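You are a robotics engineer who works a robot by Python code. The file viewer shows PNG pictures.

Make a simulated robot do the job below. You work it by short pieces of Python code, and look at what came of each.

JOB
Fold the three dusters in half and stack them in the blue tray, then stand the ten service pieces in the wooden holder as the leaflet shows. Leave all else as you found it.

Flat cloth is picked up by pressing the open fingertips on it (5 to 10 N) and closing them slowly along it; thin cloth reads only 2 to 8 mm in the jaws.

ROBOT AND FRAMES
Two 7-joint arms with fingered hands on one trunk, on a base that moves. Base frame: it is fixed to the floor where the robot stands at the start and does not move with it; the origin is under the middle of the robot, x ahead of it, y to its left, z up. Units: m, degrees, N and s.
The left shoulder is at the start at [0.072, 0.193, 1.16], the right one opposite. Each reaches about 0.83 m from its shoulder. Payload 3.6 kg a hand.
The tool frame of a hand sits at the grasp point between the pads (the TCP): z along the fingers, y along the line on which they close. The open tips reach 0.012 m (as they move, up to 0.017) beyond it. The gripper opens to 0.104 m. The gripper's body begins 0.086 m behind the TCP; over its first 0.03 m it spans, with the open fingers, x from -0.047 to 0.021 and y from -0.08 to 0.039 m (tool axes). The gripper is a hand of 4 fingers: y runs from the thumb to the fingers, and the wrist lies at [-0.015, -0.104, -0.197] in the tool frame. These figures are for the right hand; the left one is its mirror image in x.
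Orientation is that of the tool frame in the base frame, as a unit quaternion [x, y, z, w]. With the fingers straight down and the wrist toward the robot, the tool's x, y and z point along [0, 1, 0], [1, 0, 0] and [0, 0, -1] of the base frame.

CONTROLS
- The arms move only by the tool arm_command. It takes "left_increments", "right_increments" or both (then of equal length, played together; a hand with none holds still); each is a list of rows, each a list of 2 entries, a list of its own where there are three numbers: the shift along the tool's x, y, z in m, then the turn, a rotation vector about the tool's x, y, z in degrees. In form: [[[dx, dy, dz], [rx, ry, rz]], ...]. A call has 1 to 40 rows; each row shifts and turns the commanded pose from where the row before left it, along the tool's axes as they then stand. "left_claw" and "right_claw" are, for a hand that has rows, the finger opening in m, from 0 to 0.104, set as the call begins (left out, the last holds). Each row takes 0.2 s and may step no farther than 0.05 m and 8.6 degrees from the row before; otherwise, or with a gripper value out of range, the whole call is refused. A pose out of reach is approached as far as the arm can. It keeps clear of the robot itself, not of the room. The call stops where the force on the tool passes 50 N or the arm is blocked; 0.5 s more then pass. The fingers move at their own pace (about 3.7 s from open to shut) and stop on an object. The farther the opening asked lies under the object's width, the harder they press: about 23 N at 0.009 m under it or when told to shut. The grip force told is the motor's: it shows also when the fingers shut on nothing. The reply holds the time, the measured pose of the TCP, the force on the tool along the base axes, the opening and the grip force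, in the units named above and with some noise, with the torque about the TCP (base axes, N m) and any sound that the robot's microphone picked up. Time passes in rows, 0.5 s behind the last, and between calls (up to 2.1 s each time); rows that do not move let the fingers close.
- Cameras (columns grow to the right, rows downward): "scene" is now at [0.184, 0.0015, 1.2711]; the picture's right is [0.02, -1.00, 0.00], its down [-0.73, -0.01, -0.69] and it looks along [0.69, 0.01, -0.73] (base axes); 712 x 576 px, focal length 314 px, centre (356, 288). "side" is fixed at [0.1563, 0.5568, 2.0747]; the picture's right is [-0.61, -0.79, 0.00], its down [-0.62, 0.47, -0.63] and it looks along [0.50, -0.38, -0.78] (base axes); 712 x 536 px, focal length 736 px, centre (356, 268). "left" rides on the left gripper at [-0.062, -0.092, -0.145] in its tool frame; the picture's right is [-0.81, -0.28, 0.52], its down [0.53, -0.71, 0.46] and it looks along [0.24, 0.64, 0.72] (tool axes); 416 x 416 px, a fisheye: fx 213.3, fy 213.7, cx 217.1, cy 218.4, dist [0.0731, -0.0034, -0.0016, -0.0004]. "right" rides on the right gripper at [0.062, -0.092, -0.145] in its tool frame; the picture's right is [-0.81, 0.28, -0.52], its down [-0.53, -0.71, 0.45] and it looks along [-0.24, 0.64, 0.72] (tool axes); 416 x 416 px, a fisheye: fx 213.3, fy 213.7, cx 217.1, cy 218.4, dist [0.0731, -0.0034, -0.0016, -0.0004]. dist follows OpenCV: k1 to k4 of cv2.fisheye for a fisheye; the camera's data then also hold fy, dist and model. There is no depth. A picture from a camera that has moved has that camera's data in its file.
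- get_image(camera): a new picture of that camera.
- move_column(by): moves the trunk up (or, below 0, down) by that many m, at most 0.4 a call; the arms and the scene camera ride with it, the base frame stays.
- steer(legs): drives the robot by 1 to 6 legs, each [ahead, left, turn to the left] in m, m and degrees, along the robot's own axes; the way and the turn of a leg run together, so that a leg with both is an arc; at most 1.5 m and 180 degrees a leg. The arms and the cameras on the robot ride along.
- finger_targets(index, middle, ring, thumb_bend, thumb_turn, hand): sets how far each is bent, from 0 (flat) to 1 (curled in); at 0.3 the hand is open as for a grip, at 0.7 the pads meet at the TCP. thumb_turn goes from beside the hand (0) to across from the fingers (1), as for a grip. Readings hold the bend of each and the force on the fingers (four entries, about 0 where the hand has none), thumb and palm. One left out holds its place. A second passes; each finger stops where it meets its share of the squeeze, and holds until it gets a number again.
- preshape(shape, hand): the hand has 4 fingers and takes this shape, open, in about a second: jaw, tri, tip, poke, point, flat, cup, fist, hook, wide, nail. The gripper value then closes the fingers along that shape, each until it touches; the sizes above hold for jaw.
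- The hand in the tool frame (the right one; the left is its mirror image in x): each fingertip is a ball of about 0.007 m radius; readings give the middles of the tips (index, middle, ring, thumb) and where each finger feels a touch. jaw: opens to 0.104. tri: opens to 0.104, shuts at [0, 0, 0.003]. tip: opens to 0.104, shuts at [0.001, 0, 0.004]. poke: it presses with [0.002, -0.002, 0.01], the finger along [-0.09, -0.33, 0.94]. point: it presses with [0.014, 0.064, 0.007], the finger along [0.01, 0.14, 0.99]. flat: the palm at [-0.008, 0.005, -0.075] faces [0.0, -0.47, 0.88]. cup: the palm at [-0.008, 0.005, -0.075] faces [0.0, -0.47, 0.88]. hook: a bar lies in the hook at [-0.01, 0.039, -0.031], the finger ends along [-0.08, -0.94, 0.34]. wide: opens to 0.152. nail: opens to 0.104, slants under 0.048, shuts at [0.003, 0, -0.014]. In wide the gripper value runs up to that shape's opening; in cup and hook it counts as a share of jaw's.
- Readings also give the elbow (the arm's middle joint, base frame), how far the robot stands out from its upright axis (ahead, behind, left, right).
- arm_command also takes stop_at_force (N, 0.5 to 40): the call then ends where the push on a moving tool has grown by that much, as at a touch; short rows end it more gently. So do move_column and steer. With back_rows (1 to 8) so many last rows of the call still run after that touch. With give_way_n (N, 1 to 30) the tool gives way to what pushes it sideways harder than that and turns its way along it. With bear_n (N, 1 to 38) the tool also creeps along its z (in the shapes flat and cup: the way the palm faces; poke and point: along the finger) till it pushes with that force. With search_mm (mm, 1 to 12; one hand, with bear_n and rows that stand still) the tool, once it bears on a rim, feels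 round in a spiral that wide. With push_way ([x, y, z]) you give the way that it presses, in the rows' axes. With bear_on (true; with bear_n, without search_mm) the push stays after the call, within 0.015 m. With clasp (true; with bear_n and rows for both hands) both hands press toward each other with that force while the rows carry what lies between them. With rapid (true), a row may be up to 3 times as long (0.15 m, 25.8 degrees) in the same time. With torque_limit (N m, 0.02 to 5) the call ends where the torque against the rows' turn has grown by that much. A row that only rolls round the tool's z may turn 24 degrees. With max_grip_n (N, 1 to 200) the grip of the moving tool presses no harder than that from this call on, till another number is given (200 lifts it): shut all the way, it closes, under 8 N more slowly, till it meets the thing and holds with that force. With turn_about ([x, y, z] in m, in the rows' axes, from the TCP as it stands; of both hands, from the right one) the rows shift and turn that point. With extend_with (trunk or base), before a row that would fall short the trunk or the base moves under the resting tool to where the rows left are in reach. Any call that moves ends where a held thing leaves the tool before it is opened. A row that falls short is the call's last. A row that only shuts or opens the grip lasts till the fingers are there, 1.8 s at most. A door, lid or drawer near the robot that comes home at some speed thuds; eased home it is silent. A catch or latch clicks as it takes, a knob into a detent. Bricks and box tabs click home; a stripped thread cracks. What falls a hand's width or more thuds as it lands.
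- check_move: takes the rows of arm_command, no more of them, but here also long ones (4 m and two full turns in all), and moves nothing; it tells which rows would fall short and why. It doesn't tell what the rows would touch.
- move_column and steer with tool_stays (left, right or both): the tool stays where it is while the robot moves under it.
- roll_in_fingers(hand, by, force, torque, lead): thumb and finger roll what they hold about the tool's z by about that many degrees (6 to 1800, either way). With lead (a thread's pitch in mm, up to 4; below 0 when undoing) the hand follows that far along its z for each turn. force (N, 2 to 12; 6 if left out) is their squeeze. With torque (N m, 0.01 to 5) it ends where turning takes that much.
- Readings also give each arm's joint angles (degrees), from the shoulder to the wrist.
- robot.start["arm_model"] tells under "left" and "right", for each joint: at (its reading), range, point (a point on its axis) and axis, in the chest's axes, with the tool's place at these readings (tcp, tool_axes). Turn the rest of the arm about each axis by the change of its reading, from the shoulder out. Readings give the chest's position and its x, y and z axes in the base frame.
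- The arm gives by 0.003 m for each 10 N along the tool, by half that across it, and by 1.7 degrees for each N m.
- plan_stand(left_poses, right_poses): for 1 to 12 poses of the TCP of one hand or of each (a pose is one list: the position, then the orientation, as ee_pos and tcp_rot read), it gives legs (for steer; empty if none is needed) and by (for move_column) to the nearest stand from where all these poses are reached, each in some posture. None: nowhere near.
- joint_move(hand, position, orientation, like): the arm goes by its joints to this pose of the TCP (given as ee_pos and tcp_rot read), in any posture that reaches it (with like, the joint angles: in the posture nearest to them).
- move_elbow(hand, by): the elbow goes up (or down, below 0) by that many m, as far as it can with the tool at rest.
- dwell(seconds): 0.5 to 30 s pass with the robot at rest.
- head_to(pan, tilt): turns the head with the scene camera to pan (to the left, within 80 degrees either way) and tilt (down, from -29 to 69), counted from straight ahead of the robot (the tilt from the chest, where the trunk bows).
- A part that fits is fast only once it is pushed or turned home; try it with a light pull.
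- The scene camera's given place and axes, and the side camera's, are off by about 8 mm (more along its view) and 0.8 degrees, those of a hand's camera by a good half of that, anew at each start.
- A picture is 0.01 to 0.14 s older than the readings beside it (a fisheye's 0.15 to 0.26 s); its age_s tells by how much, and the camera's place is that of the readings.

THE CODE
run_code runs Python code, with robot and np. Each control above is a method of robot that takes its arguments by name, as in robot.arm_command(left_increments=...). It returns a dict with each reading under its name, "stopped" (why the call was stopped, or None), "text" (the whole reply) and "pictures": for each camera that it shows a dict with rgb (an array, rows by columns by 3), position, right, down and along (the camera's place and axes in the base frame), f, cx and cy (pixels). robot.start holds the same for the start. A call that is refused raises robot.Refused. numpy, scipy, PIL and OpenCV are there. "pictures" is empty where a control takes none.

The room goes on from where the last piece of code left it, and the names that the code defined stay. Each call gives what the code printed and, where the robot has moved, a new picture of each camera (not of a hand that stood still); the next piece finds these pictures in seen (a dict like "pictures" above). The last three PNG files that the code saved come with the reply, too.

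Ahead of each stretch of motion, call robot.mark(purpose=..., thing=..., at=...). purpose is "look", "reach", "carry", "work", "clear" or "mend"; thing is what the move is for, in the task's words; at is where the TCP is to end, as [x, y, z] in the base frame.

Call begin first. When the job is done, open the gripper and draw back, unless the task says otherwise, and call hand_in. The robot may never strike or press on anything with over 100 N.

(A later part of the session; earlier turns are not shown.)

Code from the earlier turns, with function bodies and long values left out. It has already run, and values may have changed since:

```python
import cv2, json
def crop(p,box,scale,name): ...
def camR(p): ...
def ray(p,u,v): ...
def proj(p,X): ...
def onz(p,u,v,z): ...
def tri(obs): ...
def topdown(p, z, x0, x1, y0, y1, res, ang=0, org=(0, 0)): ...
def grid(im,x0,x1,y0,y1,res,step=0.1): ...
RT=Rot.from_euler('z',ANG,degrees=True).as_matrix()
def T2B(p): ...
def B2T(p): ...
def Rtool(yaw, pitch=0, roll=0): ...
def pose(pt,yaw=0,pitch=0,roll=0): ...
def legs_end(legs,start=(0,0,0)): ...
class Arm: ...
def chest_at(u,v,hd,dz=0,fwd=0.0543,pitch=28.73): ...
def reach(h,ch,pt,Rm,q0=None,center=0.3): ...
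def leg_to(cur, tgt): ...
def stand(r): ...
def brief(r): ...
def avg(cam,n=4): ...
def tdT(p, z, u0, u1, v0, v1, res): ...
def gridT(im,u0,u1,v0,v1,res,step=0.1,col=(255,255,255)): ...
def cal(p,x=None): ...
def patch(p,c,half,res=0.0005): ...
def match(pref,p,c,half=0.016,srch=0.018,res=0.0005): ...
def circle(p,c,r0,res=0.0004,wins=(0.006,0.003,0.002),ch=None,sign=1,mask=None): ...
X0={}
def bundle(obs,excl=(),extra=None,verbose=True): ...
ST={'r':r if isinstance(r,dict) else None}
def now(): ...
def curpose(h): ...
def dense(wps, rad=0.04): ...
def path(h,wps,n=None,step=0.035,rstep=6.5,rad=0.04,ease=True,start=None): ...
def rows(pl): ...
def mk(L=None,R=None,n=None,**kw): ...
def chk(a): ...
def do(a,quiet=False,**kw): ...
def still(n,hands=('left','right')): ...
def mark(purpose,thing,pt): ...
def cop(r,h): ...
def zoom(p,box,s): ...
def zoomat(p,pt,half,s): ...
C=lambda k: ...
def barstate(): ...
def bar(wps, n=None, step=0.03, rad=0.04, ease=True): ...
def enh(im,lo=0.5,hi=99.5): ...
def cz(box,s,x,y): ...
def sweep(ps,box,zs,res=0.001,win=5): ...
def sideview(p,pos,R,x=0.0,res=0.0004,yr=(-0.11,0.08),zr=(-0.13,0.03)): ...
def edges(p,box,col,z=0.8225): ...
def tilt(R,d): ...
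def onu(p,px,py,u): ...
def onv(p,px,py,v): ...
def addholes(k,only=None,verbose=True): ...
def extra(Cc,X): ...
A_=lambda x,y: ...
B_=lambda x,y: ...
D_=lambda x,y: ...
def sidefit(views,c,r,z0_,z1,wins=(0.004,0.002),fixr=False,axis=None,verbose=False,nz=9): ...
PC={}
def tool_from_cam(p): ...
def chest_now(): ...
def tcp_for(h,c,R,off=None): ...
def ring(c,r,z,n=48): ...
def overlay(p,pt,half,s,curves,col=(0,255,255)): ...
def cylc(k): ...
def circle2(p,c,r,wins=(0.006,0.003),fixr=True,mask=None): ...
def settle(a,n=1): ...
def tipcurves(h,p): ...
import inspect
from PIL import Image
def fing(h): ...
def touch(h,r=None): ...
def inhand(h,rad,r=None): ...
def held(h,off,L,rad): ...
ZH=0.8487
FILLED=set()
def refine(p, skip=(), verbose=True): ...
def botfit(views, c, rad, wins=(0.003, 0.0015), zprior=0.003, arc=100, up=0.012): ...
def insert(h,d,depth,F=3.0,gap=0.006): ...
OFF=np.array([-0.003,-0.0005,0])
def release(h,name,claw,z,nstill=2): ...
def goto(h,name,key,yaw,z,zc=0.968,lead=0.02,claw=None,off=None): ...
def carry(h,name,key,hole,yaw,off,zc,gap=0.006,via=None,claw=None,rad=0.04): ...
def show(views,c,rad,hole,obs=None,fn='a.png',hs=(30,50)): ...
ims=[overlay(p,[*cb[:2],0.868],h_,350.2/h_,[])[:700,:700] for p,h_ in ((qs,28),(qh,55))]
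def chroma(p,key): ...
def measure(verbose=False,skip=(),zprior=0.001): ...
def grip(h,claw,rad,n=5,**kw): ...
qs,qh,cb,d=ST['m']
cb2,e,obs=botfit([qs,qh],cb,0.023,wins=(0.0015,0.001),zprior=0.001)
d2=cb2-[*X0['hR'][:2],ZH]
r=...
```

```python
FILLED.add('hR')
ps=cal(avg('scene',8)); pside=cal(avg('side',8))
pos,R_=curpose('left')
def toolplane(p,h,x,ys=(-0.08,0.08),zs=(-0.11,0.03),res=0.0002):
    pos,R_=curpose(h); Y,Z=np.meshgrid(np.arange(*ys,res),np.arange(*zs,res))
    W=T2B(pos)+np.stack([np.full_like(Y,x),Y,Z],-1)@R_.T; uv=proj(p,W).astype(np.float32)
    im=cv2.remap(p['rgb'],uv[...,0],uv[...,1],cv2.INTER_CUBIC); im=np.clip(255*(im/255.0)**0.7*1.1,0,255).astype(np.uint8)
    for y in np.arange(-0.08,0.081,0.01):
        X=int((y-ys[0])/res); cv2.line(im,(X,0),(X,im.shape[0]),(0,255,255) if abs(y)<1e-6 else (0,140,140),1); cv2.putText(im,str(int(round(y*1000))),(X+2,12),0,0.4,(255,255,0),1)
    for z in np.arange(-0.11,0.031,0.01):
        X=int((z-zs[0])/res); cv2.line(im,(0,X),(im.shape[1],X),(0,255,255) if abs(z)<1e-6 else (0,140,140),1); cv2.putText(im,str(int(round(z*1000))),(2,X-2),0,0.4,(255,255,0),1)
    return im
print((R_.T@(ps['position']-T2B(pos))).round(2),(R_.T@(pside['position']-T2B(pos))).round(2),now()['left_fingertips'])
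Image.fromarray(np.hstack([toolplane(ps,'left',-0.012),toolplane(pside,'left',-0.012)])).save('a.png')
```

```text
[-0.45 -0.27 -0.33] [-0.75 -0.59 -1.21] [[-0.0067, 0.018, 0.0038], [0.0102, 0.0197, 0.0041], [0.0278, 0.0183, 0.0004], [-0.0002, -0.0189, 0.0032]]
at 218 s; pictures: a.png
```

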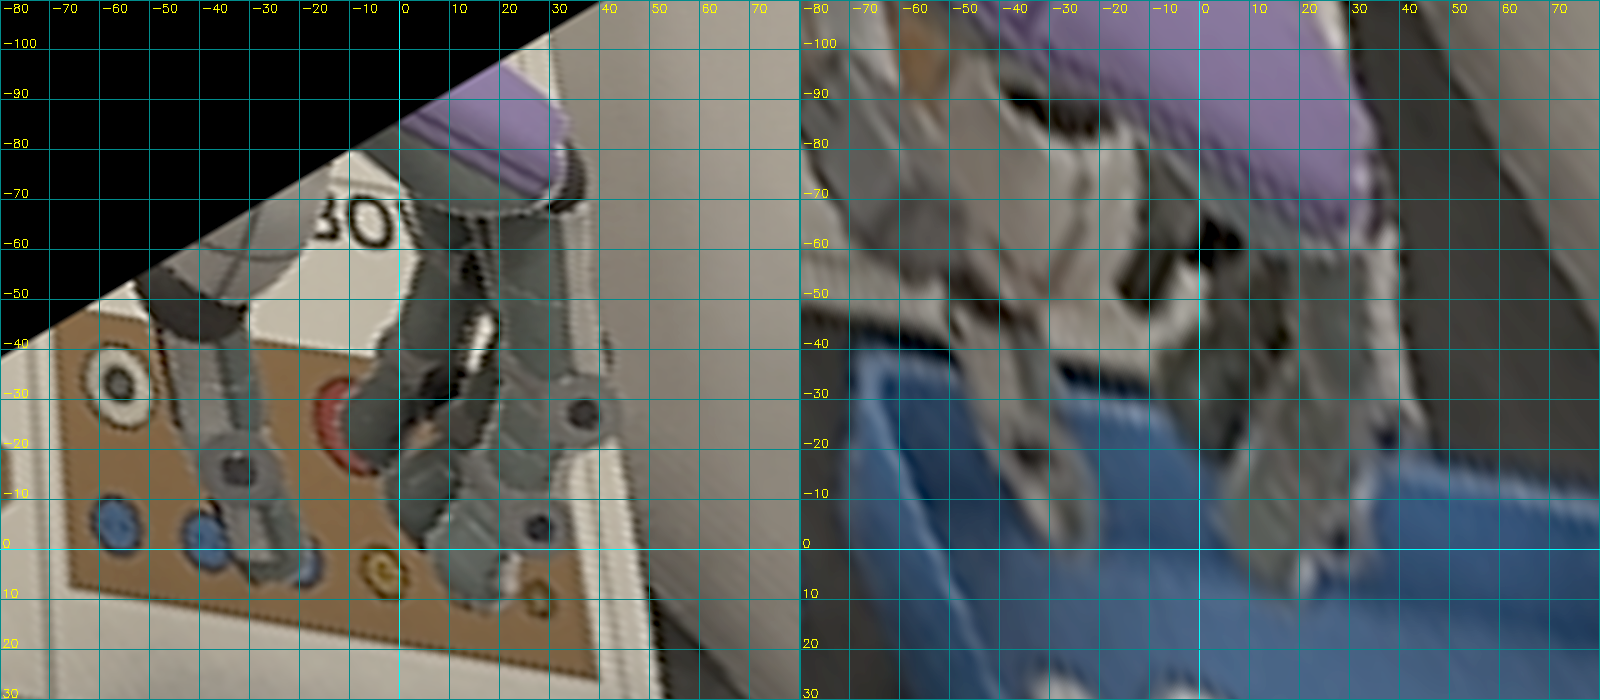

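```python
SHP={'yellow':[(0.016,0.062),(0.0095,0.082),(0.004,0.106)],'white':[(0.02,0.073),(0.011,0.095),(0.004,0.105)],'red':[(0.023,0.070)],'green':[(0.026,0.061)],
 'blue1':[(0.013,0.055),(0.007,0.062)],'L':[(0.011,0.055),(0.005,0.069)],'M':[(0.009,0.051),(0.004,0.064)],'S':[(0.007,0.046),(0.004,0.059)]}
SHP['blue2']=SHP['blue3']=SHP['blue1']
WH={k:(np.array(PC[k]['c']),0.82) for k in PC}
for k,h_ in (('yellow','hY'),('white','hW'),('green','hG'),('red','hR')): WH[k]=(X0[h_][:2],0.828)
def handpts(h,w):
    yt=w/2+0.0075; S_=[]
    def chain(js):
        for (a,ra),(b,rb) in zip(js,js[1:]):
            for t in np.linspace(0,1,6): S_.append([*(np.array(a)*(1-t)+np.array(b)*t),ra*(1-t)+rb*t])
    for x,dz in((0.006,0),(-0.011,0),(-0.028,-0.004)):
        chain([((x,yt,0.004+dz),0.007),((x,0.028+(yt-0.018)*0.8,-0.004+dz),0.0075),((x*1.1,0.037+(yt-0.018)*0.5,-0.028+dz),0.009),((x*1.25,0.03,-0.072),0.01)])
    chain([((0,-yt,0.003),0.008),((0,-0.032-(yt-0.019)*0.8,-0.016),0.011),((0,-0.04-(yt-0.019)*0.5,-0.047),0.014)])
    S_=np.array(S_)
    if h=='left': S_[:,0]*=-1
    return S_
def clear(h,c,z,yaw,w,WH,excl):
    R_=Rtool(yaw); t=tcp_for(h,c,R_,OFF*[1 if h=='right' else -1,1,1]); S_=handpts(h,w); P=np.array([*t,z])+S_[:,:3]@(RT.T@R_).T; best=(9,None)
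    for k,(cc,zb) in WH.items():
        if k==excl: continue
        for r_,hh in SHP[k]:
            dr=np.maximum(np.hypot(*(P[:,:2]-cc).T)-r_,0); dz=np.maximum(P[:,2]-zb-hh,0); m=(np.hypot(dr,dz)-S_[:,3]).min()
            if m<best[0]: best=(m,k)
    return f'{best[0]*1000:.0f}{best[1]}'
W2=dict(WH)
for h,k,ho,zg,w in(('right','blue3','hB3',0.869,0.034),('left','blue2','hB2',0.869,0.034),('left','blue1','hB1',0.869,0.034),('right','L','hL',0.869,0.03),('right','M','hM',0.865,0.026),('right','S','hS',0.860,0.022)):
    ys=(-30,-15,0,15,30,45)
    print(k,'grasp',[clear(h,W2[k][0],zg,y,w+0.004,W2,k) for y in ys])
    print(k,'place',[clear(h,X0[ho][:2],zg+0.008,y,w,W2,k) for y in ys]); W2[k]=(X0[ho][:2],0.828)
```

```text
blue3 grasp ['4S', '0S', '5S', '13S', '22S', '29S']
blue3 place ['12red', '10red', '5red', '7red', '12yellow', '9yellow']
blue2 grasp ['47blue1', '48blue1', '47blue1', '51blue1', '58blue1', '66blue1']
blue2 place ['12yellow', '9white', '6white', '10white', '13white', '12blue3']
blue1 grasp ['300white', '305white', '313white', '322white', '332white', '324white']
blue1 place ['-3white', '1white', '1white', '1white', '7white', '12blue2']
L grasp ['88S', '96S', '105S', '107S', '100S', '91S']
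L place ['5red', '0red', '0red', '-0red', '-4red', '-6red']
M grasp ['60S', '68S', '68green', '65green', '66green', '63green']
M place ['4green', '5green', '3green', '-1green', '1green', '5L']
S grasp ['177green', '167green', '158green', '150green', '145green', '142green']
S place ['9green', '2green', '0green', '2green', '0green', '-5green']
at 218 s; pictures: none, as the robot has not moved
```

```python
W2=dict(WH); ch=chest_now()
ys=(-75,-60,-45,-30,-15,0,15,30,45,60,75); print(ys)
for h,k,ho,zg,w in(('right','blue3','hB3',0.871,0.029),('left','blue2','hB2',0.871,0.029),('left','blue1','hB1',0.871,0.029),('right','L','hL',0.870,0.025),('right','M','hM',0.867,0.021),('right','S','hS',0.862,0.017)):
    print(k,'grasp',[clear(h,W2[k][0],zg,y,w+0.008,W2,k) for y in ys])
    print(k,'place',[clear(h,X0[ho][:2],zg+0.008,y,w,W2,k) for y in ys])
    q0=now()[h+'_joint angles']
    for nm,c_ in(('g',W2[k][0]),('p',X0[ho][:2])):
        o=[]
        for y in ys:
            q,e1,e2,el=reach(h,ch,[*c_,zg+0.01],Rtool(y),q0=q0); o.append('X' if e1>0.002 or e2>1 else f'{q[4]:.0f}/{q[5]:.0f}/{q[6]:.0f}')
        print('   ',nm,o)
    W2[k]=(X0[ho][:2],0.828)
```

```text
(-75, -60, -45, -30, -15, 0, 15, 30, 45, 60, 75)
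blue3 grasp ['30S', '22S', '12S', '5S', '2S', '6S', '14S', '22S', '29S', '36S', '33S']
blue3 place ['21red', '15red', '12red', '14red', '12red', '7red', '8red', '14yellow', '10yellow', '8yellow', '12yellow']
    g ['65/-101/141', '56/-99/128', '47/-94/113', '42/-87/97', '42/-76/82', '46/-64/65', '55/-53/45', '69/-46/20', '87/-45/-8', '102/-50/-34', '110/-61/-54']
    p ['87/-104/149', '80/-100/142', '71/-97/134', '62/-94/124', '53/-90/112', '46/-86/97', '42/-79/80', '44/-71/61', '52/-62/42', '64/-56/20', '79/-54/-5']
blue2 grasp ['48blue1', '43blue1', '43blue1', '48blue1', '49blue1', '48blue1', '51blue1', '58blue1', '67blue1', '76blue1', '83blue1']
blue2 place ['-1blue3', '1blue3', '7blue3', '14yellow', '10white', '8white', '12white', '15white', '13blue3', '6blue3', '2blue3']
    g ['123/-91/-106', '131/-77/-96', '135/-64/-84', '131/-52/-69', '122/-41/-49', '110/-30/-23', '84/-22/18', '58/-31/55', '49/-45/76', '46/-60/91', '47/-74/102']
    p ['94/-71/-46', '84/-65/-26', '71/-62/-4', '58/-64/18', '47/-70/39', '40/-78/59', '38/-85/79', '43/-91/99', '52/-94/116', '62/-96/130', '72/-98/141']
blue1 grasp ['294white', '299white', '298white', '300white', '305white', '313white', '322white', '332white', '324white', '314white', '304white']
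blue1 place ['-1blue2', '1blue2', '-3white', '-1white', '3white', '3white', '3white', '8white', '13blue2', '6blue2', '2blue2']
    g ['114/-94/-101', '112/-84/-84', '113/-72/-69', '113/-57/-53', '106/-45/-31', '89/-39/-2', '70/-42/29', '55/-51/53', '48/-64/71', '44/-77/84', '43/-88/97']
    p ['97/-73/-53', '89/-66/-34', '77/-62/-13', '64/-62/10', '51/-66/32', '42/-74/52', '38/-82/71', '40/-89/91', '47/-93/109', '57/-96/125', '68/-98/137']
L grasp ['76S', '77S', '81S', '88S', '96S', '105S', '107S', '100S', '91S', '84S', '78S']
L place ['0blue3', '4blue3', '10blue3', '6red', '2red', '2red', '2red', '-2red', '-4red', '-0red', '-2blue3']
    g ['55/-100/127', '48/-95/114', '43/-86/100', '43/-74/86', '46/-62/70', '54/-50/50', '69/-42/24', '89/-40/-6', '107/-45/-34', '117/-55/-56', '120/-67/-72']
    p ['90/-101/153', '80/-99/146', '70/-97/137', '60/-94/125', '51/-90/112', '44/-85/95', '41/-78/78', '45/-69/59', '53/-60/39', '67/-54/16', '82/-53/-9']
M grasp ['64S', '60S', '58S', '61S', '68S', '68green', '65green', '66green', '64green', '59green', '58green']
M place ['-2L', '2L', '7green', '6green', '7green', '5green', '1green', '2green', '5L', '-2L', '-4L']
    g ['81/-101/164', '71/-101/154', '60/-100/141', '50/-98/126', '41/-93/108', '37/-85/89', '39/-73/71', '46/-62/52', '58/-52/30', '75/-48/4', '91/-50/-21']
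    p ['88/-99/155', '77/-98/147', '67/-97/137', '57/-94/125', '48/-90/110', '42/-85/93', '41/-76/74', '46/-67/56', '55/-58/35', '70/-52/11', '85/-53/-14']
S grasp ['149green', '157green', '167green', '177green', '167green', '158green', '150green', '145green', '142green', '143green', '139green']
S place ['-2M', '2M', '8M', '9green', '4green', '2green', '4green', '2green', '-3green', '-3green', '-5M']
    g ['67/-104/151', '57/-102/138', '47/-98/122', '40/-92/106', '37/-81/89', '40/-68/73', '47/-56/55', '60/-46/31', '78/-42/3', '96/-45/-25', '108/-53/-48']
    p ['84/-99/156', '73/-99/147', '62/-97/136', '53/-94/122', '44/-90/106', '40/-83/89', '40/-74/71', '47/-63/52', '58/-55/31', '74/-50/6', '89/-52/-20']
at 218 s; pictures: none, as the robot has not moved
```

```python
PC['blue3']['c']=np.array([0.1377,-0.3466])
r=release('right','red jar',0.052,0.922,2); print(r['stopped'],curpose('right')[0],r['right_grip_width'])
if r['stopped'] is None: r=goto('right','blue can','blue3',28,0.870,zc=0.94,lead=0.012,claw=0.038)
```

```text
None [ 0.429  -0.3981  0.9221] 0.0508
check: every row is in reach
right fingertips at the last pose, as now bent (base frame): [[0.593, -0.166, 0.867], [0.582, -0.179, 0.867], [0.572, -0.193, 0.871], [0.537, -0.129, 0.868]]
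left T [ 0.8467 -0.2594  0.9652] F [0.0, 0.1, -0.1] w 0.0223 gf 0.1 q [ 78  88 -50 104  76 -45  16] elb [0.87 0.16 1.15]
right T [ 0.1404 -0.3447  0.8702] F [-0.3, 0.3, -0.1] w 0.0378 gf 0.0 q [104  75 -89 112  65 -44  26] elb [-0.1  -0.04  1.13]
stand (np.float64(0.3527), np.float64(0.2008), np.float64(8.2)) chest [0.5681, 0.3889, 1.1664] t 223.1 stopped None
>> left_mean force: [0.0, 0.13, -0.05]
>> right_mean force: [-0.15, 0.25, -0.16]
>> right joints allow a turn about the tool's z of: [150.0, -180.0]
ff [0.1, 0.0, 0.0, 0.0, 0.0, 0.0]
at 223 s; pictures: scene, right, side, a.png
```

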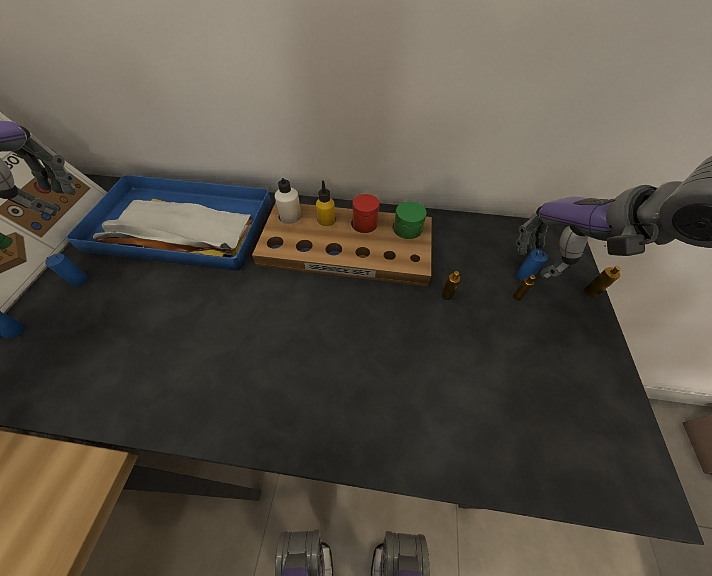

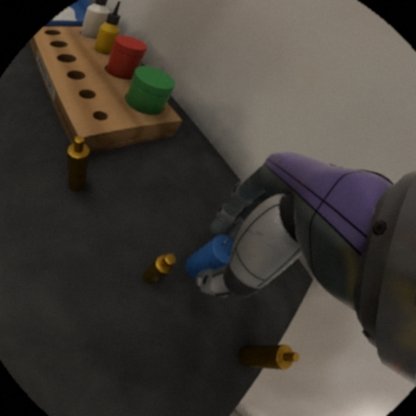

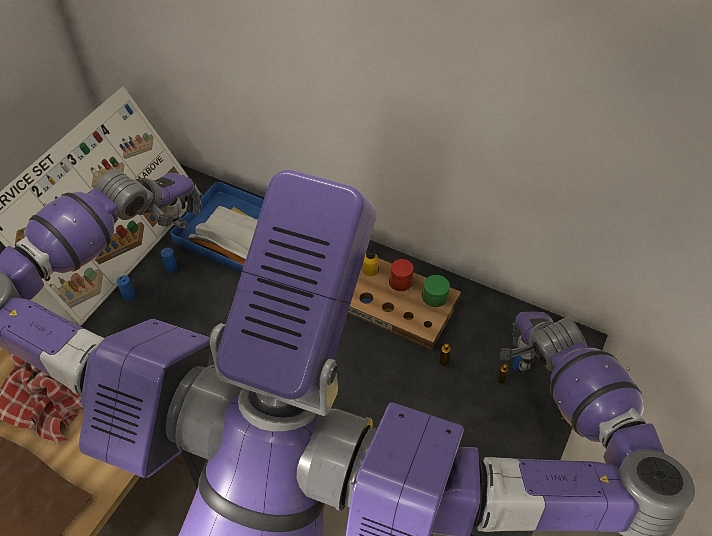

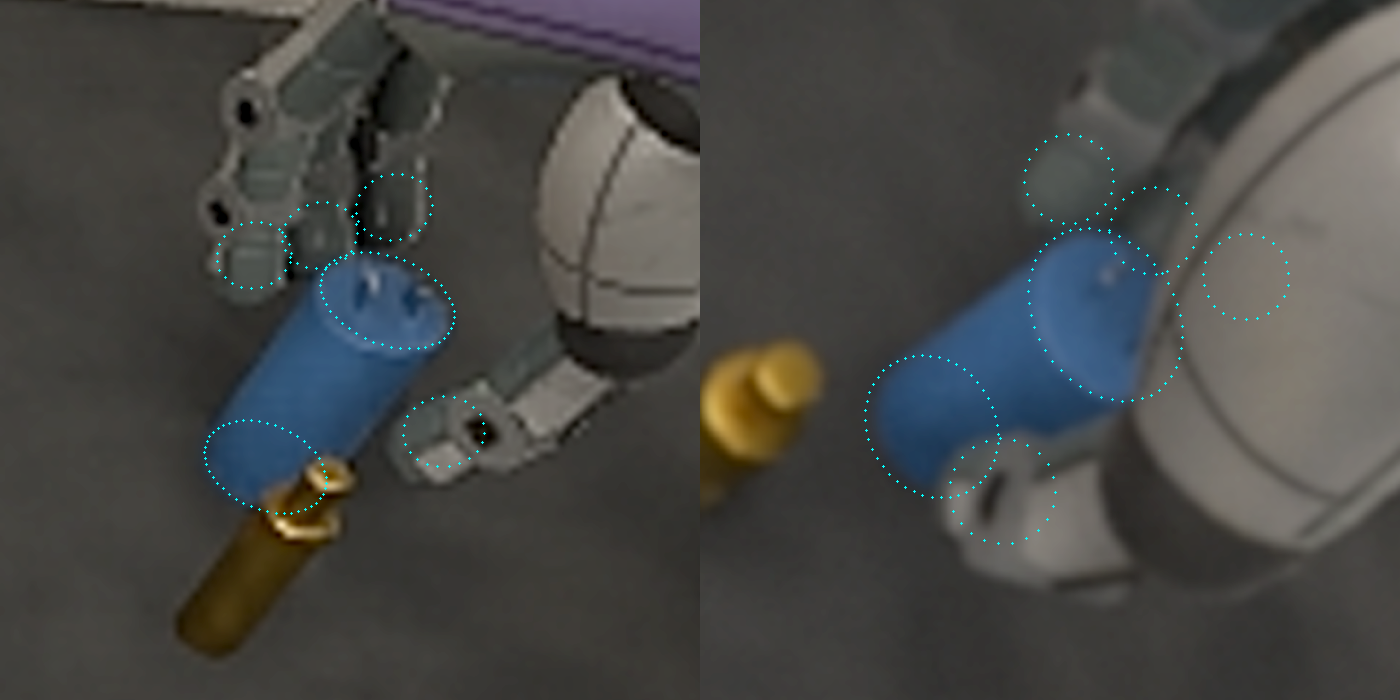

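```python
if grip('right',0.015,0.013):
    r=carry('right','blue can','blue3','hB3',28,(-0.002,-0.001),0.94,rad=0.035)
    d=measure(True)
```

```text
right bend [0.63, 0.62, 0.65, 0.62, 1.0] ff [2.7, 3.7, 0.0, 0.0, 6.3, 0.0] tips [[0.0064, 0.0173, 0.0027], [-0.0115, 0.0178, 0.0042], [-0.0281, 0.0125, 0.0014], [-0.0004, -0.0171, 0.0026]] mean [-0.2, 0.2, -0.03] M [-0.04, -0.05, -0.01]
w 0.0215 F [-0.3, 0.3, -0.1] None [[0.0029, 0.0117, 0.0022], [-0.009, 0.0134, 0.0041], None, [-0.0013, -0.0114, 0.0028]]
(array([-0.0047,  0.0011,  0.013 ]), array([-0.003 ,  0.0013,  0.0186]))
check: every row is in reach
right fingertips at the last pose, as now bent (base frame): [[0.878, -0.009, 0.901], [0.868, -0.023, 0.9], [0.853, -0.033, 0.903], [0.847, 0.008, 0.901]]
left T [ 0.8466 -0.2594  0.9652] F [-0.2, 0.3, 0.2] w 0.0223 gf 0.0 q [ 78  87 -50 104  76 -45  16] elb [0.87 0.16 1.15]
right T [ 0.4722 -0.3283  0.904 ] F [-0.2, 0.4, -0.5] w 0.0203 gf 8.5 q [110  22 -90 102  48 -71  66] elb [ 0.12 -0.2   1.11]
stand (np.float64(0.3527), np.float64(0.2008), np.float64(8.2)) chest [0.568, 0.3891, 1.1677] t 228.5 stopped None
>> left_mean force: [-0.27, 0.28, 0.1]
>> right_mean force: [-0.23, 0.38, -0.56]
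>> right_touch: [[0.0034, 0.0121, 0.004], [-0.009, 0.0125, 0.0039], -, [-0.0002, -0.0121, 0.0031]]
>> right joints allow a turn about the tool's z of: [130.0, -130.0]
right bend [0.63, 0.62, 0.65, 0.63, 1.0] ff [3.3, 3.6, 0.0, 0.1, 6.0, 0.0] tips [[0.0057, 0.0156, 0.0042], [-0.0115, 0.0178, 0.0042], [-0.0281, 0.0125, 0.0014], [0.0011, -0.0168, 0.0031]] mean [-0.23, 0.38, -0.56] M [-0.06, -0.03, -0.01]
   scene hB1 [-0.  -0.2] 0.0 0.01 True
   scene hB2 [-0.2 -0.2] 0.0 0.19 True
   scene hL [-0.1 -0.2] -0.1 0.17 True
   scene hM [-0.  -0.4] 0.1 0.19 True
   scene hS [ 0.1 -0.1] 0.1 0.16 True
  corr [-0.0001  0.0001 -0.0004 -0.0002  0.0001  0.0001] rms px 0.04818804212159497
   right hB1 [-1. -2.] -0.2 0.02 True
   right hB2 [-1.  -1.7] -0.1 0.13 True
   right hL [-0.6 -1. ] -0.2 0.15 True
   right hM [-0.7 -0.8] -0.2 0.18 True
   right hS [-0.3 -0.5] -0.3 0.17 True
  corr [-0.0011 -0.0003 -0.0013  0.0006 -0.0019 -0.0047] rms px 0.05659034624186398
pred [ 0.4697 -0.3283  0.8537] fit [ 0.4691 -0.3295  0.8543] res 0.15 vs hole mm [-0.4 -2.1  5.6]
at 229 s; pictures: scene, right, side, a.png
```

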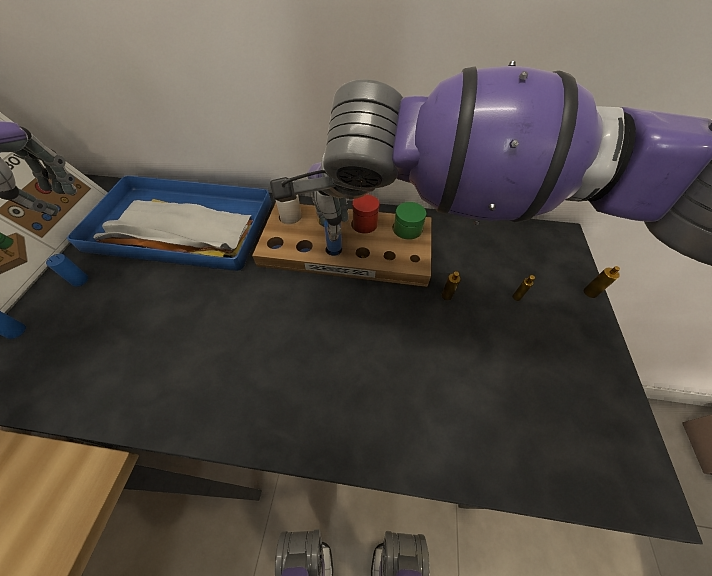

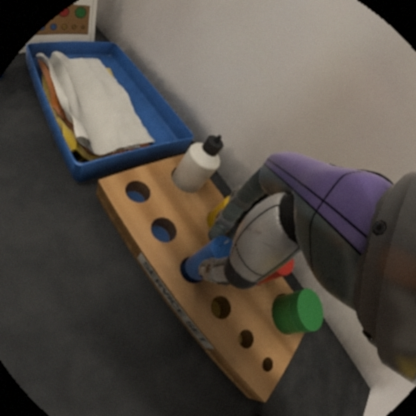

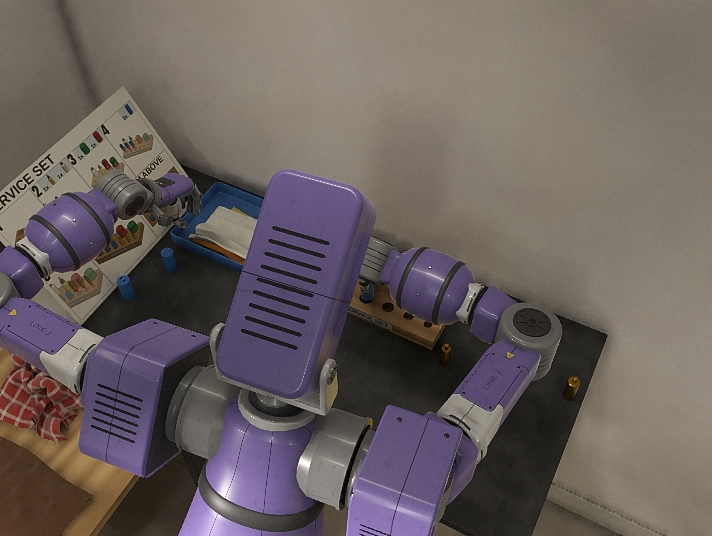

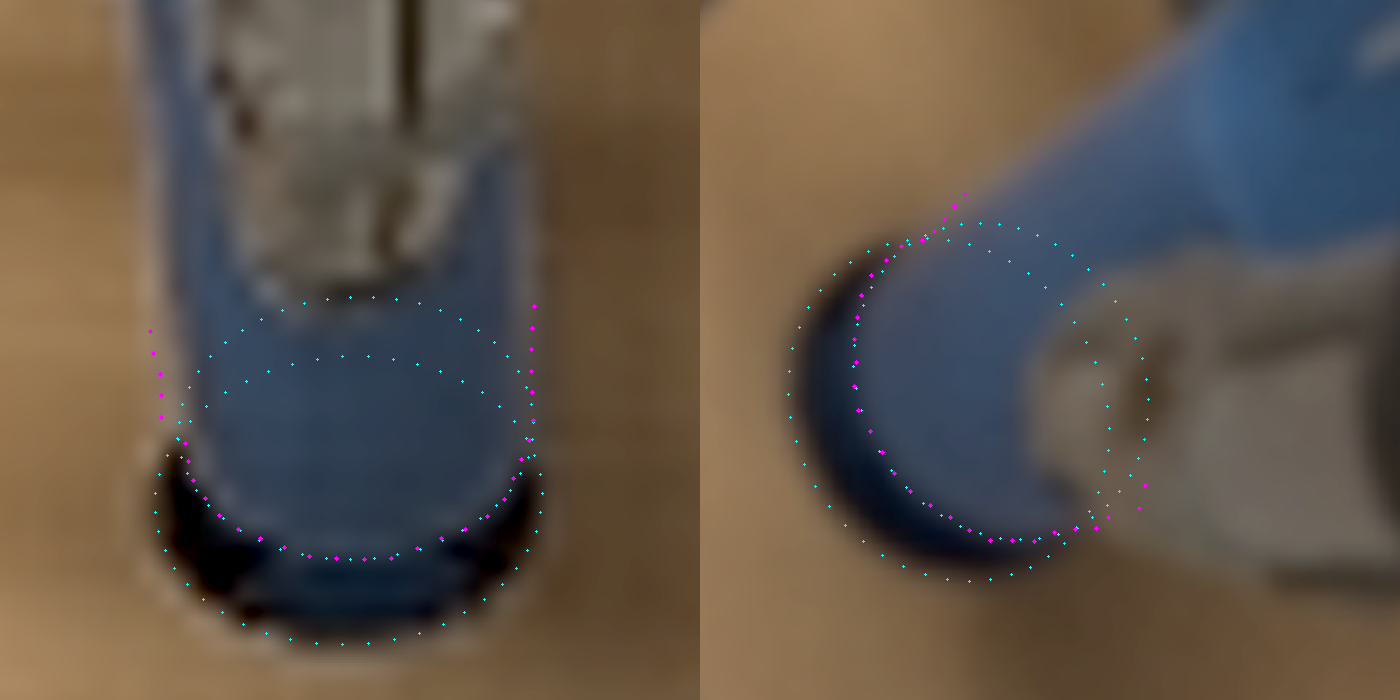

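```python
r=insert('right',(0.0003,0.0019),d[2]+0.026)
```

```text
left T [ 0.8465 -0.2593  0.9652] F [-0.4, 0.3, 0.1] w 0.0223 gf 0.1 q [ 78  87 -50 104  76 -45  16] elb [0.87 0.16 1.15]
right T [ 0.4721 -0.3264  0.877 ] F [-0.2, 0.0, 0.7] w 0.0211 gf 10.8 q [107  22 -91 101  45 -70  67] elb [ 0.12 -0.2   1.1 ]
stand (np.float64(0.3527), np.float64(0.2008), np.float64(8.2)) chest [0.5679, 0.3892, 1.1676] t 230.6 stopped stopped in row 7 (right hand): the force on the tool changed by as much as was asked; the commanded pose now lies on the row's line, as far along as the tool got
>> right_touch: [[0.0036, 0.0117, 0.0032], [-0.0102, 0.0135, 0.0044], -, [-0.0017, -0.0107, 0.0016]]
>> right joints allow a turn about the tool's z of: [120.0, -120.0]
>> stopped in row 7 (right hand): the force on the tool changed by as much as was asked; the commanded pose now lies on the row's line, as far along as the tool got
right bend [0.64, 0.62, 0.65, 0.62, 1.0] ff [3.9, 4.4, 0.1, 0.1, 7.5, 0.0] tips [[0.0069, 0.0171, 0.0027], [-0.0115, 0.0178, 0.0042], [-0.0281, 0.0125, 0.0014], [0.0, -0.0175, 0.0022]] mean None M [-0.05, -0.02, -0.01]
went down 0.027
at 231 s; pictures: scene, right, side
```

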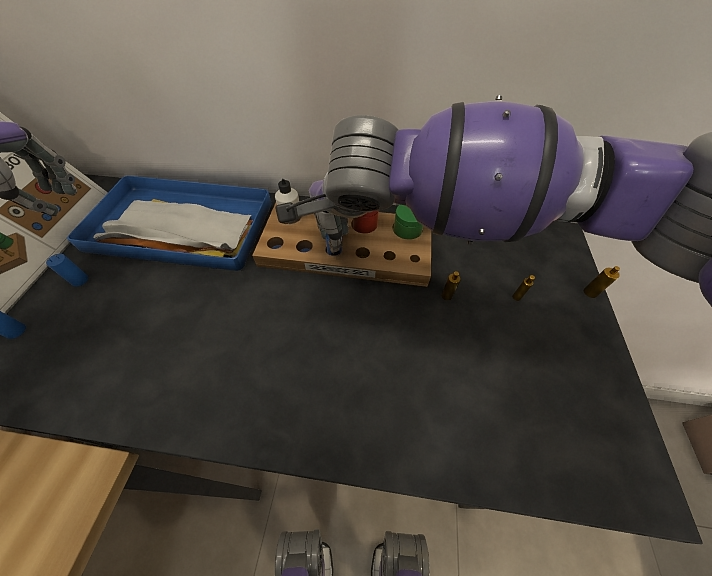

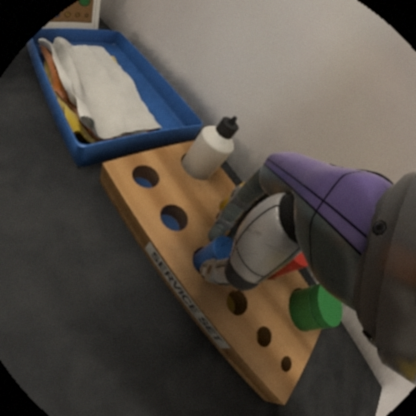

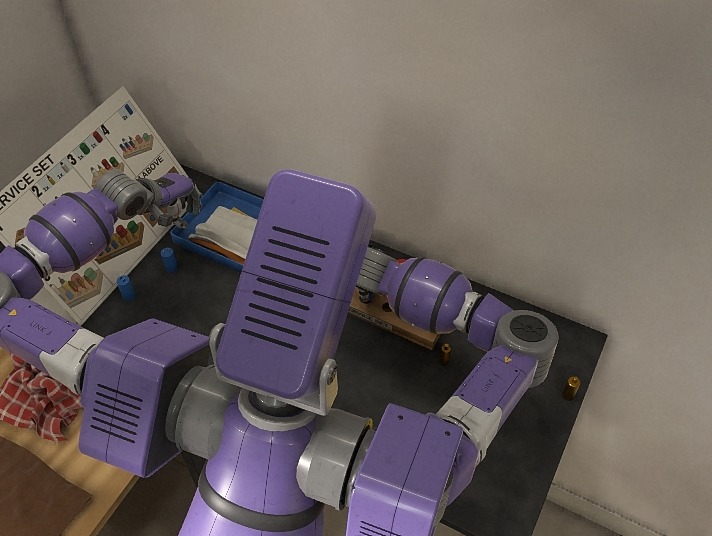

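```python
FILLED.add('hB3')
ps=cal(avg('scene',6)); pside=cal(avg('side',6)); pl=cal(avg('left',4))
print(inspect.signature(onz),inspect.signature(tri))
for uv in((2,311),(35,280),(68,247)): print('scene',B2T(onz(ps,uv,0.82)).round(3))
for uv in((82,326),(130,280),(170,240)): print('side',B2T(onz(pside,uv,0.82)).round(3))
ims=[overlay(pside,[0.92,-0.16,0.87],110,350.2/110,cylc('blue1')+cylc('blue2'))[:700,:700],overlay(ps,[0.88,-0.18,0.85],70,350.2/70,cylc('blue1')+cylc('blue2'))[:700,:700]]
Image.fromarray(np.hstack(ims)).save('a.png')
Image.fromarray(cv2.resize(pl['rgb'],None,fx=2,fy=2,interpolation=cv2.INTER_CUBIC)).save('b.png')
for z in(0.95,1.0,1.05,1.1,1.15): print(z,B2T(onz(pside,(123.5,86.5),z)).round(3))
```

```text
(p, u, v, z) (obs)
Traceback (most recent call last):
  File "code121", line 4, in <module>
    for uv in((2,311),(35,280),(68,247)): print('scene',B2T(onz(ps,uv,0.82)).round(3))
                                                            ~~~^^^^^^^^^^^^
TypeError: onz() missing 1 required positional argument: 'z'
at 231 s; pictures: none, as the robot has not moved
```

```python
for uv in((2,311),(35,280),(68,247)): print('scene',B2T(onz(ps,*uv,0.82)).round(3))
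for uv in((82,326),(130,280),(170,240)): print('side',B2T(onz(pside,*uv,0.82)).round(3))
ims=[overlay(pside,[0.92,-0.16,0.87],110,350.2/110,cylc('blue1')+cylc('blue2'))[:700,:700],overlay(ps,[0.88,-0.18,0.85],70,350.2/70,cylc('blue1')+cylc('blue2'))[:700,:700]]
Image.fromarray(np.hstack(ims)).save('a.png')
Image.fromarray(cv2.resize(pl['rgb'],None,fx=2,fy=2,interpolation=cv2.INTER_CUBIC)).save('b.png')
for z in(0.95,1.0,1.05,1.1,1.15): print(z,B2T(onz(pside,123.5,86.5,z)).round(3))
```

```text
scene [ 0.967 -0.136  0.82 ]
scene [ 0.961 -0.199  0.82 ]
scene [ 0.957 -0.276  0.82 ]
side [ 0.953 -0.001  0.82 ]
side [ 0.945 -0.141  0.82 ]
side [ 0.94  -0.273  0.82 ]
0.95 [ 1.252 -0.533  0.95 ]
1.0 [ 1.199 -0.488  1.   ]
1.05 [ 1.145 -0.444  1.05 ]
1.1 [ 1.092 -0.4    1.1  ]
1.15 [ 1.038 -0.356  1.15 ]
at 231 s; pictures: a.png, b.png
```

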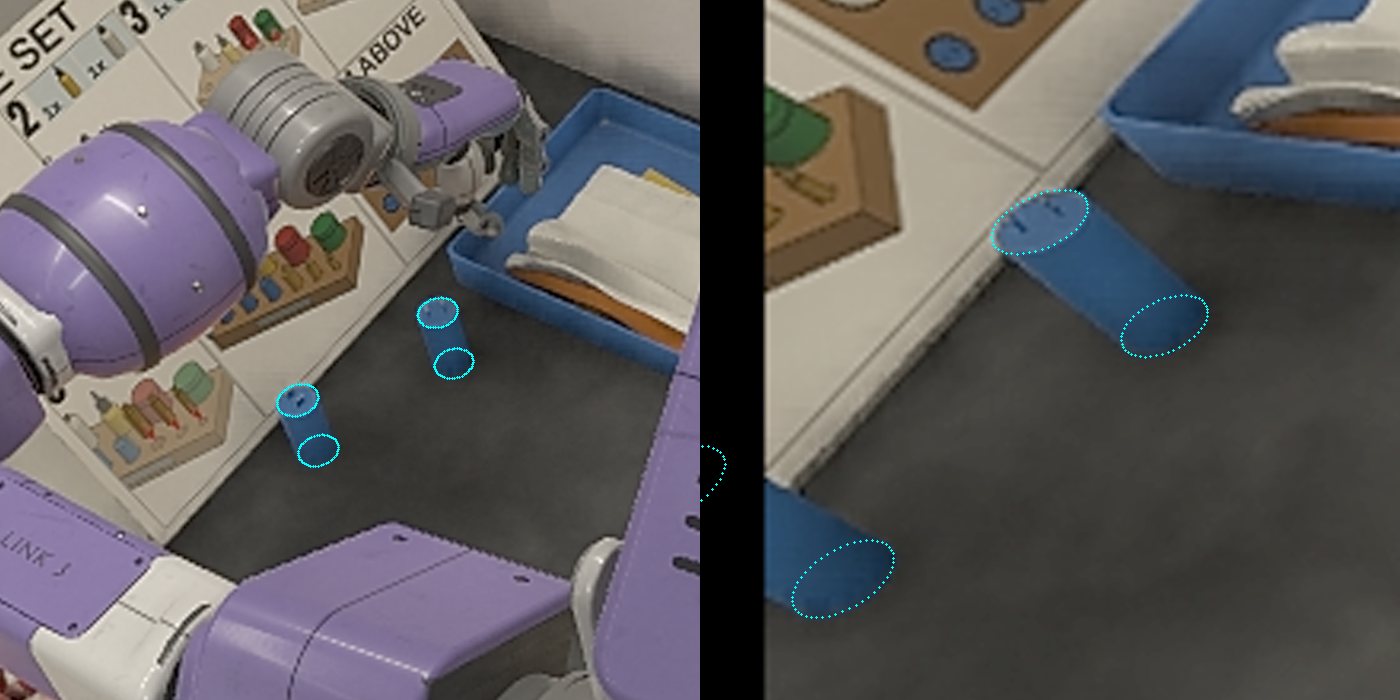

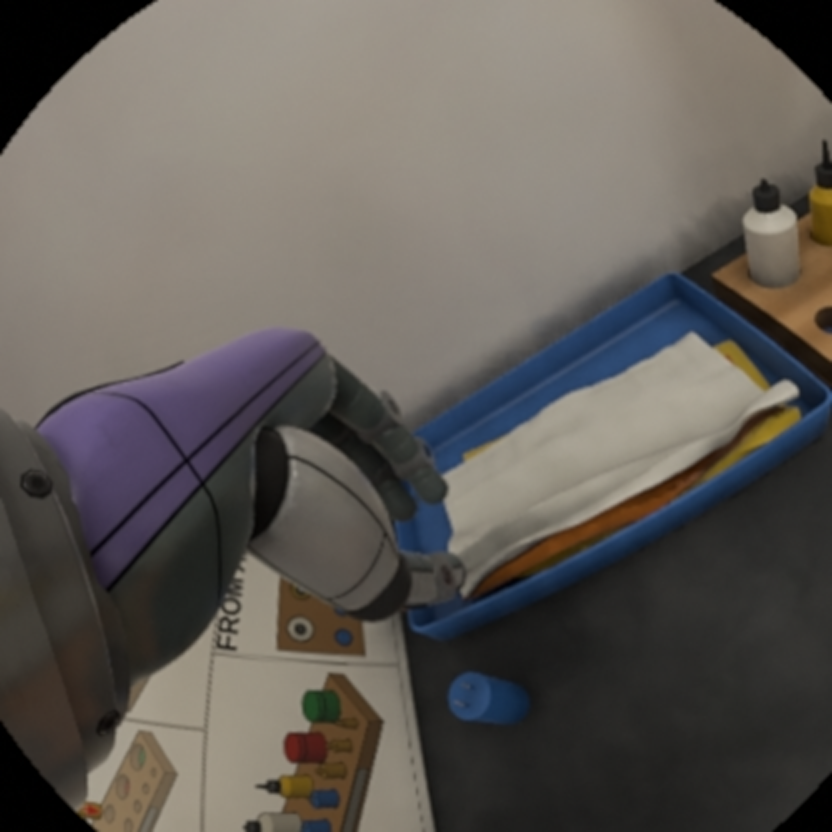

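```python
r=release('right','blue can',0.034,0.925,2); print(r['stopped'],curpose('right')[0],r['right_grip_width'])
if r['stopped'] is None:
    p0,R_=curpose('right'); RL=Rtool(-20); tL=tcp_for('right',PC['L']['c'],RL,OFF)
    Rg=Rtool(20); t=tcp_for('left',PC['blue1']['c'],Rg,OFF*[-1,1,1])
    a=mk(R=[([p0[0]-0.02,p0[1]+0.003,0.948],R_),([*tL,0.94],RL)],L=[([*t,0.94],Rg),([*t,0.870],Rg)],step=0.04,rad=0.03); settle(a,2)
    c=chk(a); assert 'every row is in reach' in c['text'],c['text']
    mark('reach','blue can',[*t,0.870]); r=do(a,left_claw=0.038,max_grip_n=12); print(r['left_finger forces'])
    ps=cal(avg('scene',4)); ph=cal(avg('left',4)); d_=PC['blue1']
    ims=[overlay(p,[*d_['c'],0.86],h_,350/h_,cylc('blue1')+tipcurves('left',p)) for p,h_ in ((ps,45),(ph,60))]
    Image.fromarray(np.hstack(ims)).save('a.png')
```

```text
None [ 0.4723 -0.3267  0.9251] 0.0343
check: every row is in reach
left fingertips at the last pose, as now bent (base frame): [[1.201, 0.25, 0.866], [1.214, 0.261, 0.866], [1.225, 0.274, 0.87], [1.18, 0.281, 0.867]]
right fingertips at the last pose, as now bent (base frame): [[0.467, -0.202, 0.935], [0.45, -0.203, 0.935], [0.433, -0.205, 0.938], [0.458, -0.154, 0.936]]
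left T [ 0.8842 -0.2123  0.8699] F [-0.3, 0.2, -0.1] w 0.0366 gf 0.1 q [ 70  89 -56 103  62 -44  39] elb [0.87 0.17 1.14]
right T [ 0.0338 -0.329   0.9398] F [-0.1, 0.3, -0.1] w 0.0343 gf 0.0 q [107  84 -82 120  53 -73  70] elb [-0.12  0.    1.15]
stand (np.float64(0.3527), np.float64(0.2008), np.float64(8.2)) chest [0.5681, 0.3891, 1.1671] t 236.3 stopped None
>> left_mean force: [-0.22, 0.24, -0.01]
>> right_mean force: [-0.36, 0.12, 0.05]
>> left joints allow a turn about the tool's z of: [120.0, -170.0]
>> right joints allow a turn about the tool's z of: [120.0, -210.0]
[0.1, 0.0, 0.0, 0.1, 0.0, 0.0]
at 236 s; pictures: scene, right, left, side, a.png
```

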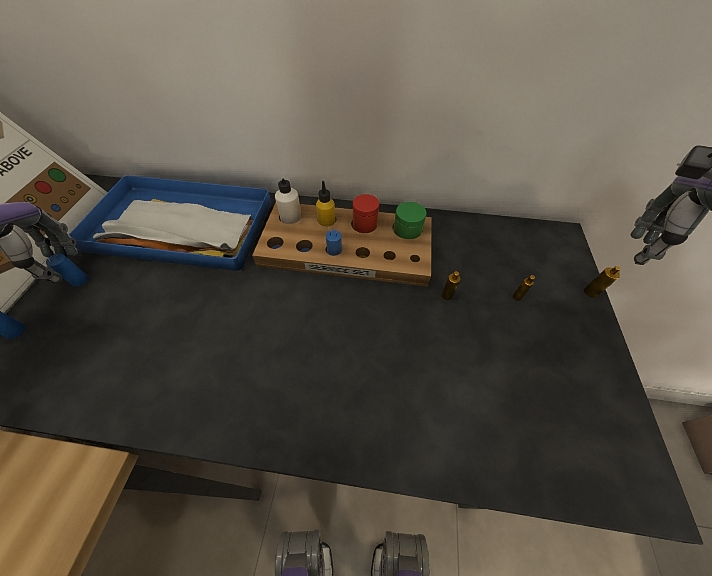

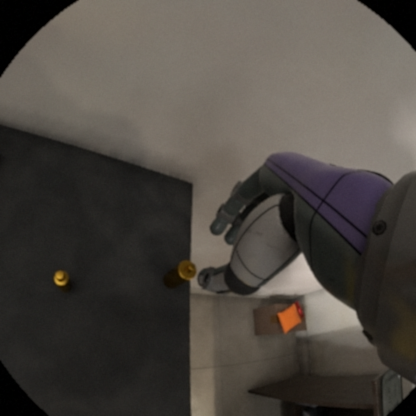

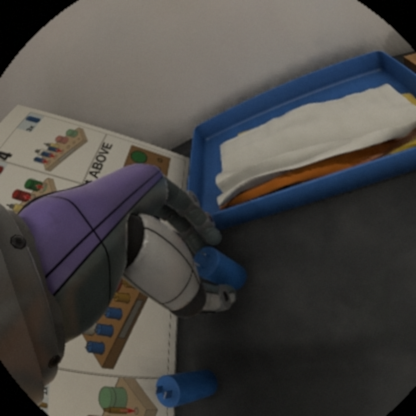

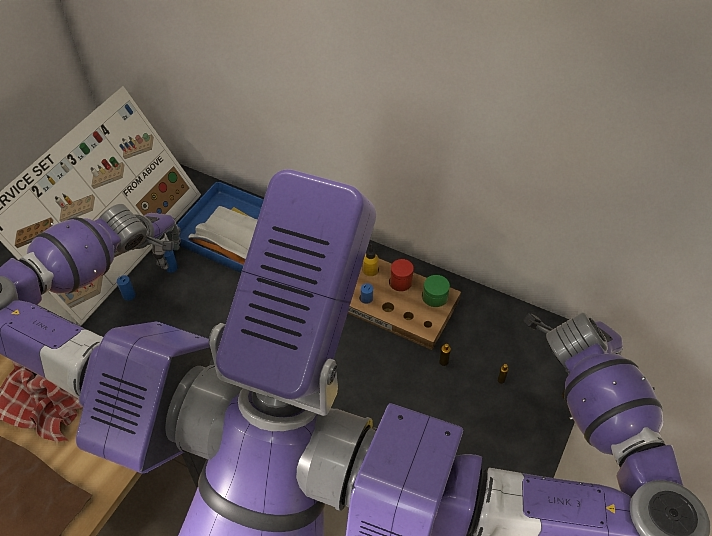

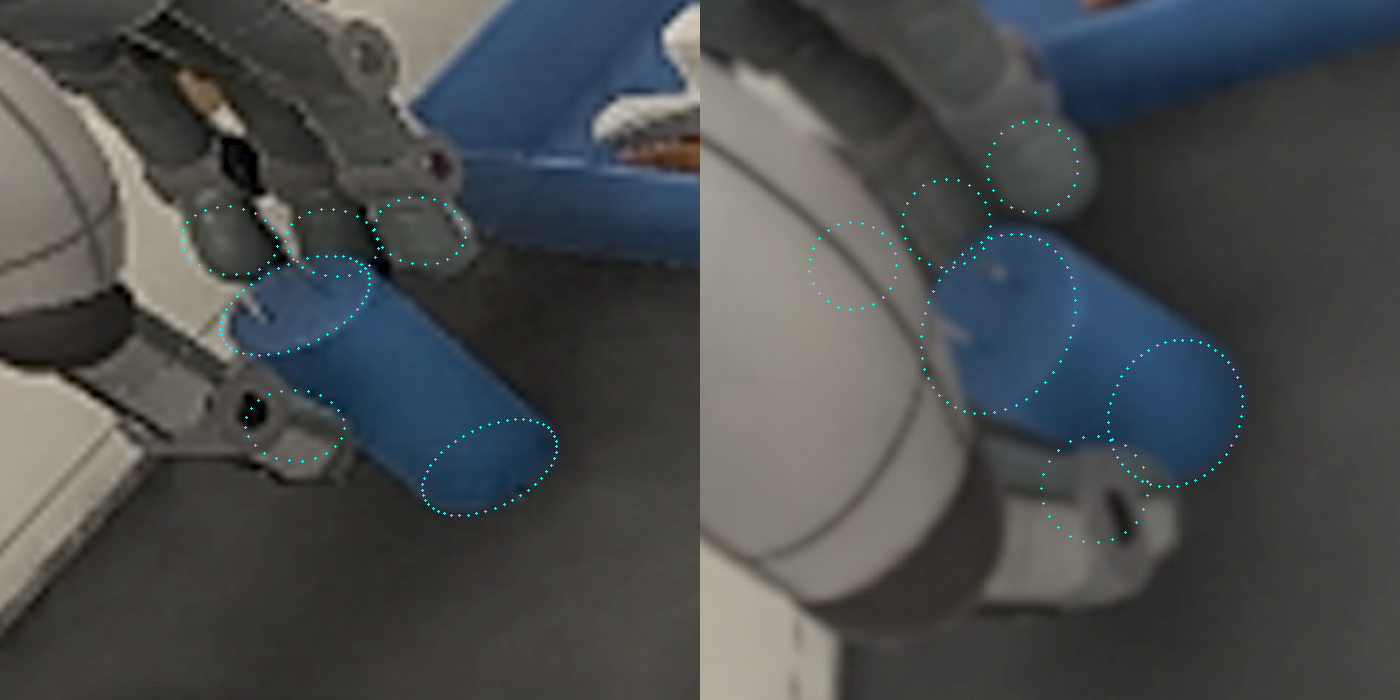

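```python
if grip('left',0.015,0.013):
    r=carry('left','blue can','blue1','hB2',28,(0.003,0.0),0.945,rad=0.035)
    d=measure(True)
```

```text
left bend [0.65, 0.62, 0.68, 0.62, 1.0] ff [2.2, 3.1, 0.0, 0.0, 5.1, 0.0] tips [[-0.0064, 0.0136, 0.0032], [0.0117, 0.0161, 0.0051], [0.0281, 0.0102, 0.0009], [0.0, -0.0189, 0.0028]] mean [-0.33, 0.2, -0.05] M [-0.03, -0.04, 0.02]
w 0.0183 F [-0.3, 0.2, -0.1] None [[-0.0024, 0.0101, 0.0046], [0.0112, 0.0118, 0.0048], None, [0.0015, -0.0131, 0.0027]]
(array([ 0.0058, -0.0004,  0.0134]), array([ 0.0048, -0.0011,  0.0185]))
check: every row is in reach
left fingertips at the last pose, as now bent (base frame): [[0.912, 0.002, 0.901], [0.925, 0.013, 0.9], [0.93, 0.031, 0.904], [0.89, 0.027, 0.902]]
left T [ 0.5197 -0.3286  0.9049] F [-0.3, 0.4, -0.4] w 0.0187 gf 6.4 q [  90   30  -65  109   31 -103   80] elb [ 0.72 -0.08  1.03]
right T [ 0.0342 -0.3289  0.9397] F [0.0, 0.6, -0.1] w 0.0343 gf 0.0 q [107  84 -82 120  53 -73  70] elb [-0.12  0.    1.15]
stand (np.float64(0.3527), np.float64(0.2008), np.float64(8.2)) chest [0.568, 0.3892, 1.1677] t 242.3 stopped None
>> left_mean force: [-0.27, 0.24, -0.46]
>> left_touch: [[-0.0023, 0.01, 0.0041], [0.0095, 0.011, 0.004], -, [0.002, -0.0128, 0.0024]]
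>> right_mean force: [-0.03, 0.61, -0.04]
>> left joints allow a turn about the tool's z of: [220.0, -100.0]
left bend [0.65, 0.63, 0.68, 0.62, 1.0] ff [2.9, 3.6, 0.0, 0.0, 5.4, 0.0] tips [[-0.0064, 0.0136, 0.0032], [0.011, 0.0151, 0.0044], [0.0281, 0.0102, 0.0009], [0.0, -0.0189, 0.0028]] mean [-0.27, 0.24, -0.46] M [-0.05, -0.04, 0.0]
   scene hB1 [-0.1 -0.1] -0.0 0.18 True
   scene hL [-0.  -0.1] -0.1 0.18 True
   scene hM [ 0.  -0.3] 0.1 0.17 True
   scene hS [ 0.1 -0. ] 0.1 0.19 True
  corr [-0.      0.0001 -0.0003 -0.0001  0.      0.0001] rms px 0.031479962065658854
   left hB1 [1.4 0.1] 0.2 0.49 False
   left hL [-2.1 -0.9] 0.2 0.02 True
   left hM [-2.2 -1.1] 0.2 0.02 True
  corr [-0.0015  0.001   0.0008  0.0002 -0.0008  0.0018] rms px 0.03974432586818008
pred [ 0.5223 -0.3271  0.8548] fit [ 0.5231 -0.3244  0.8552] res 0.13 vs hole mm [1.5 2.1 6.5]
at 242 s; pictures: scene, left, side, a.png
```

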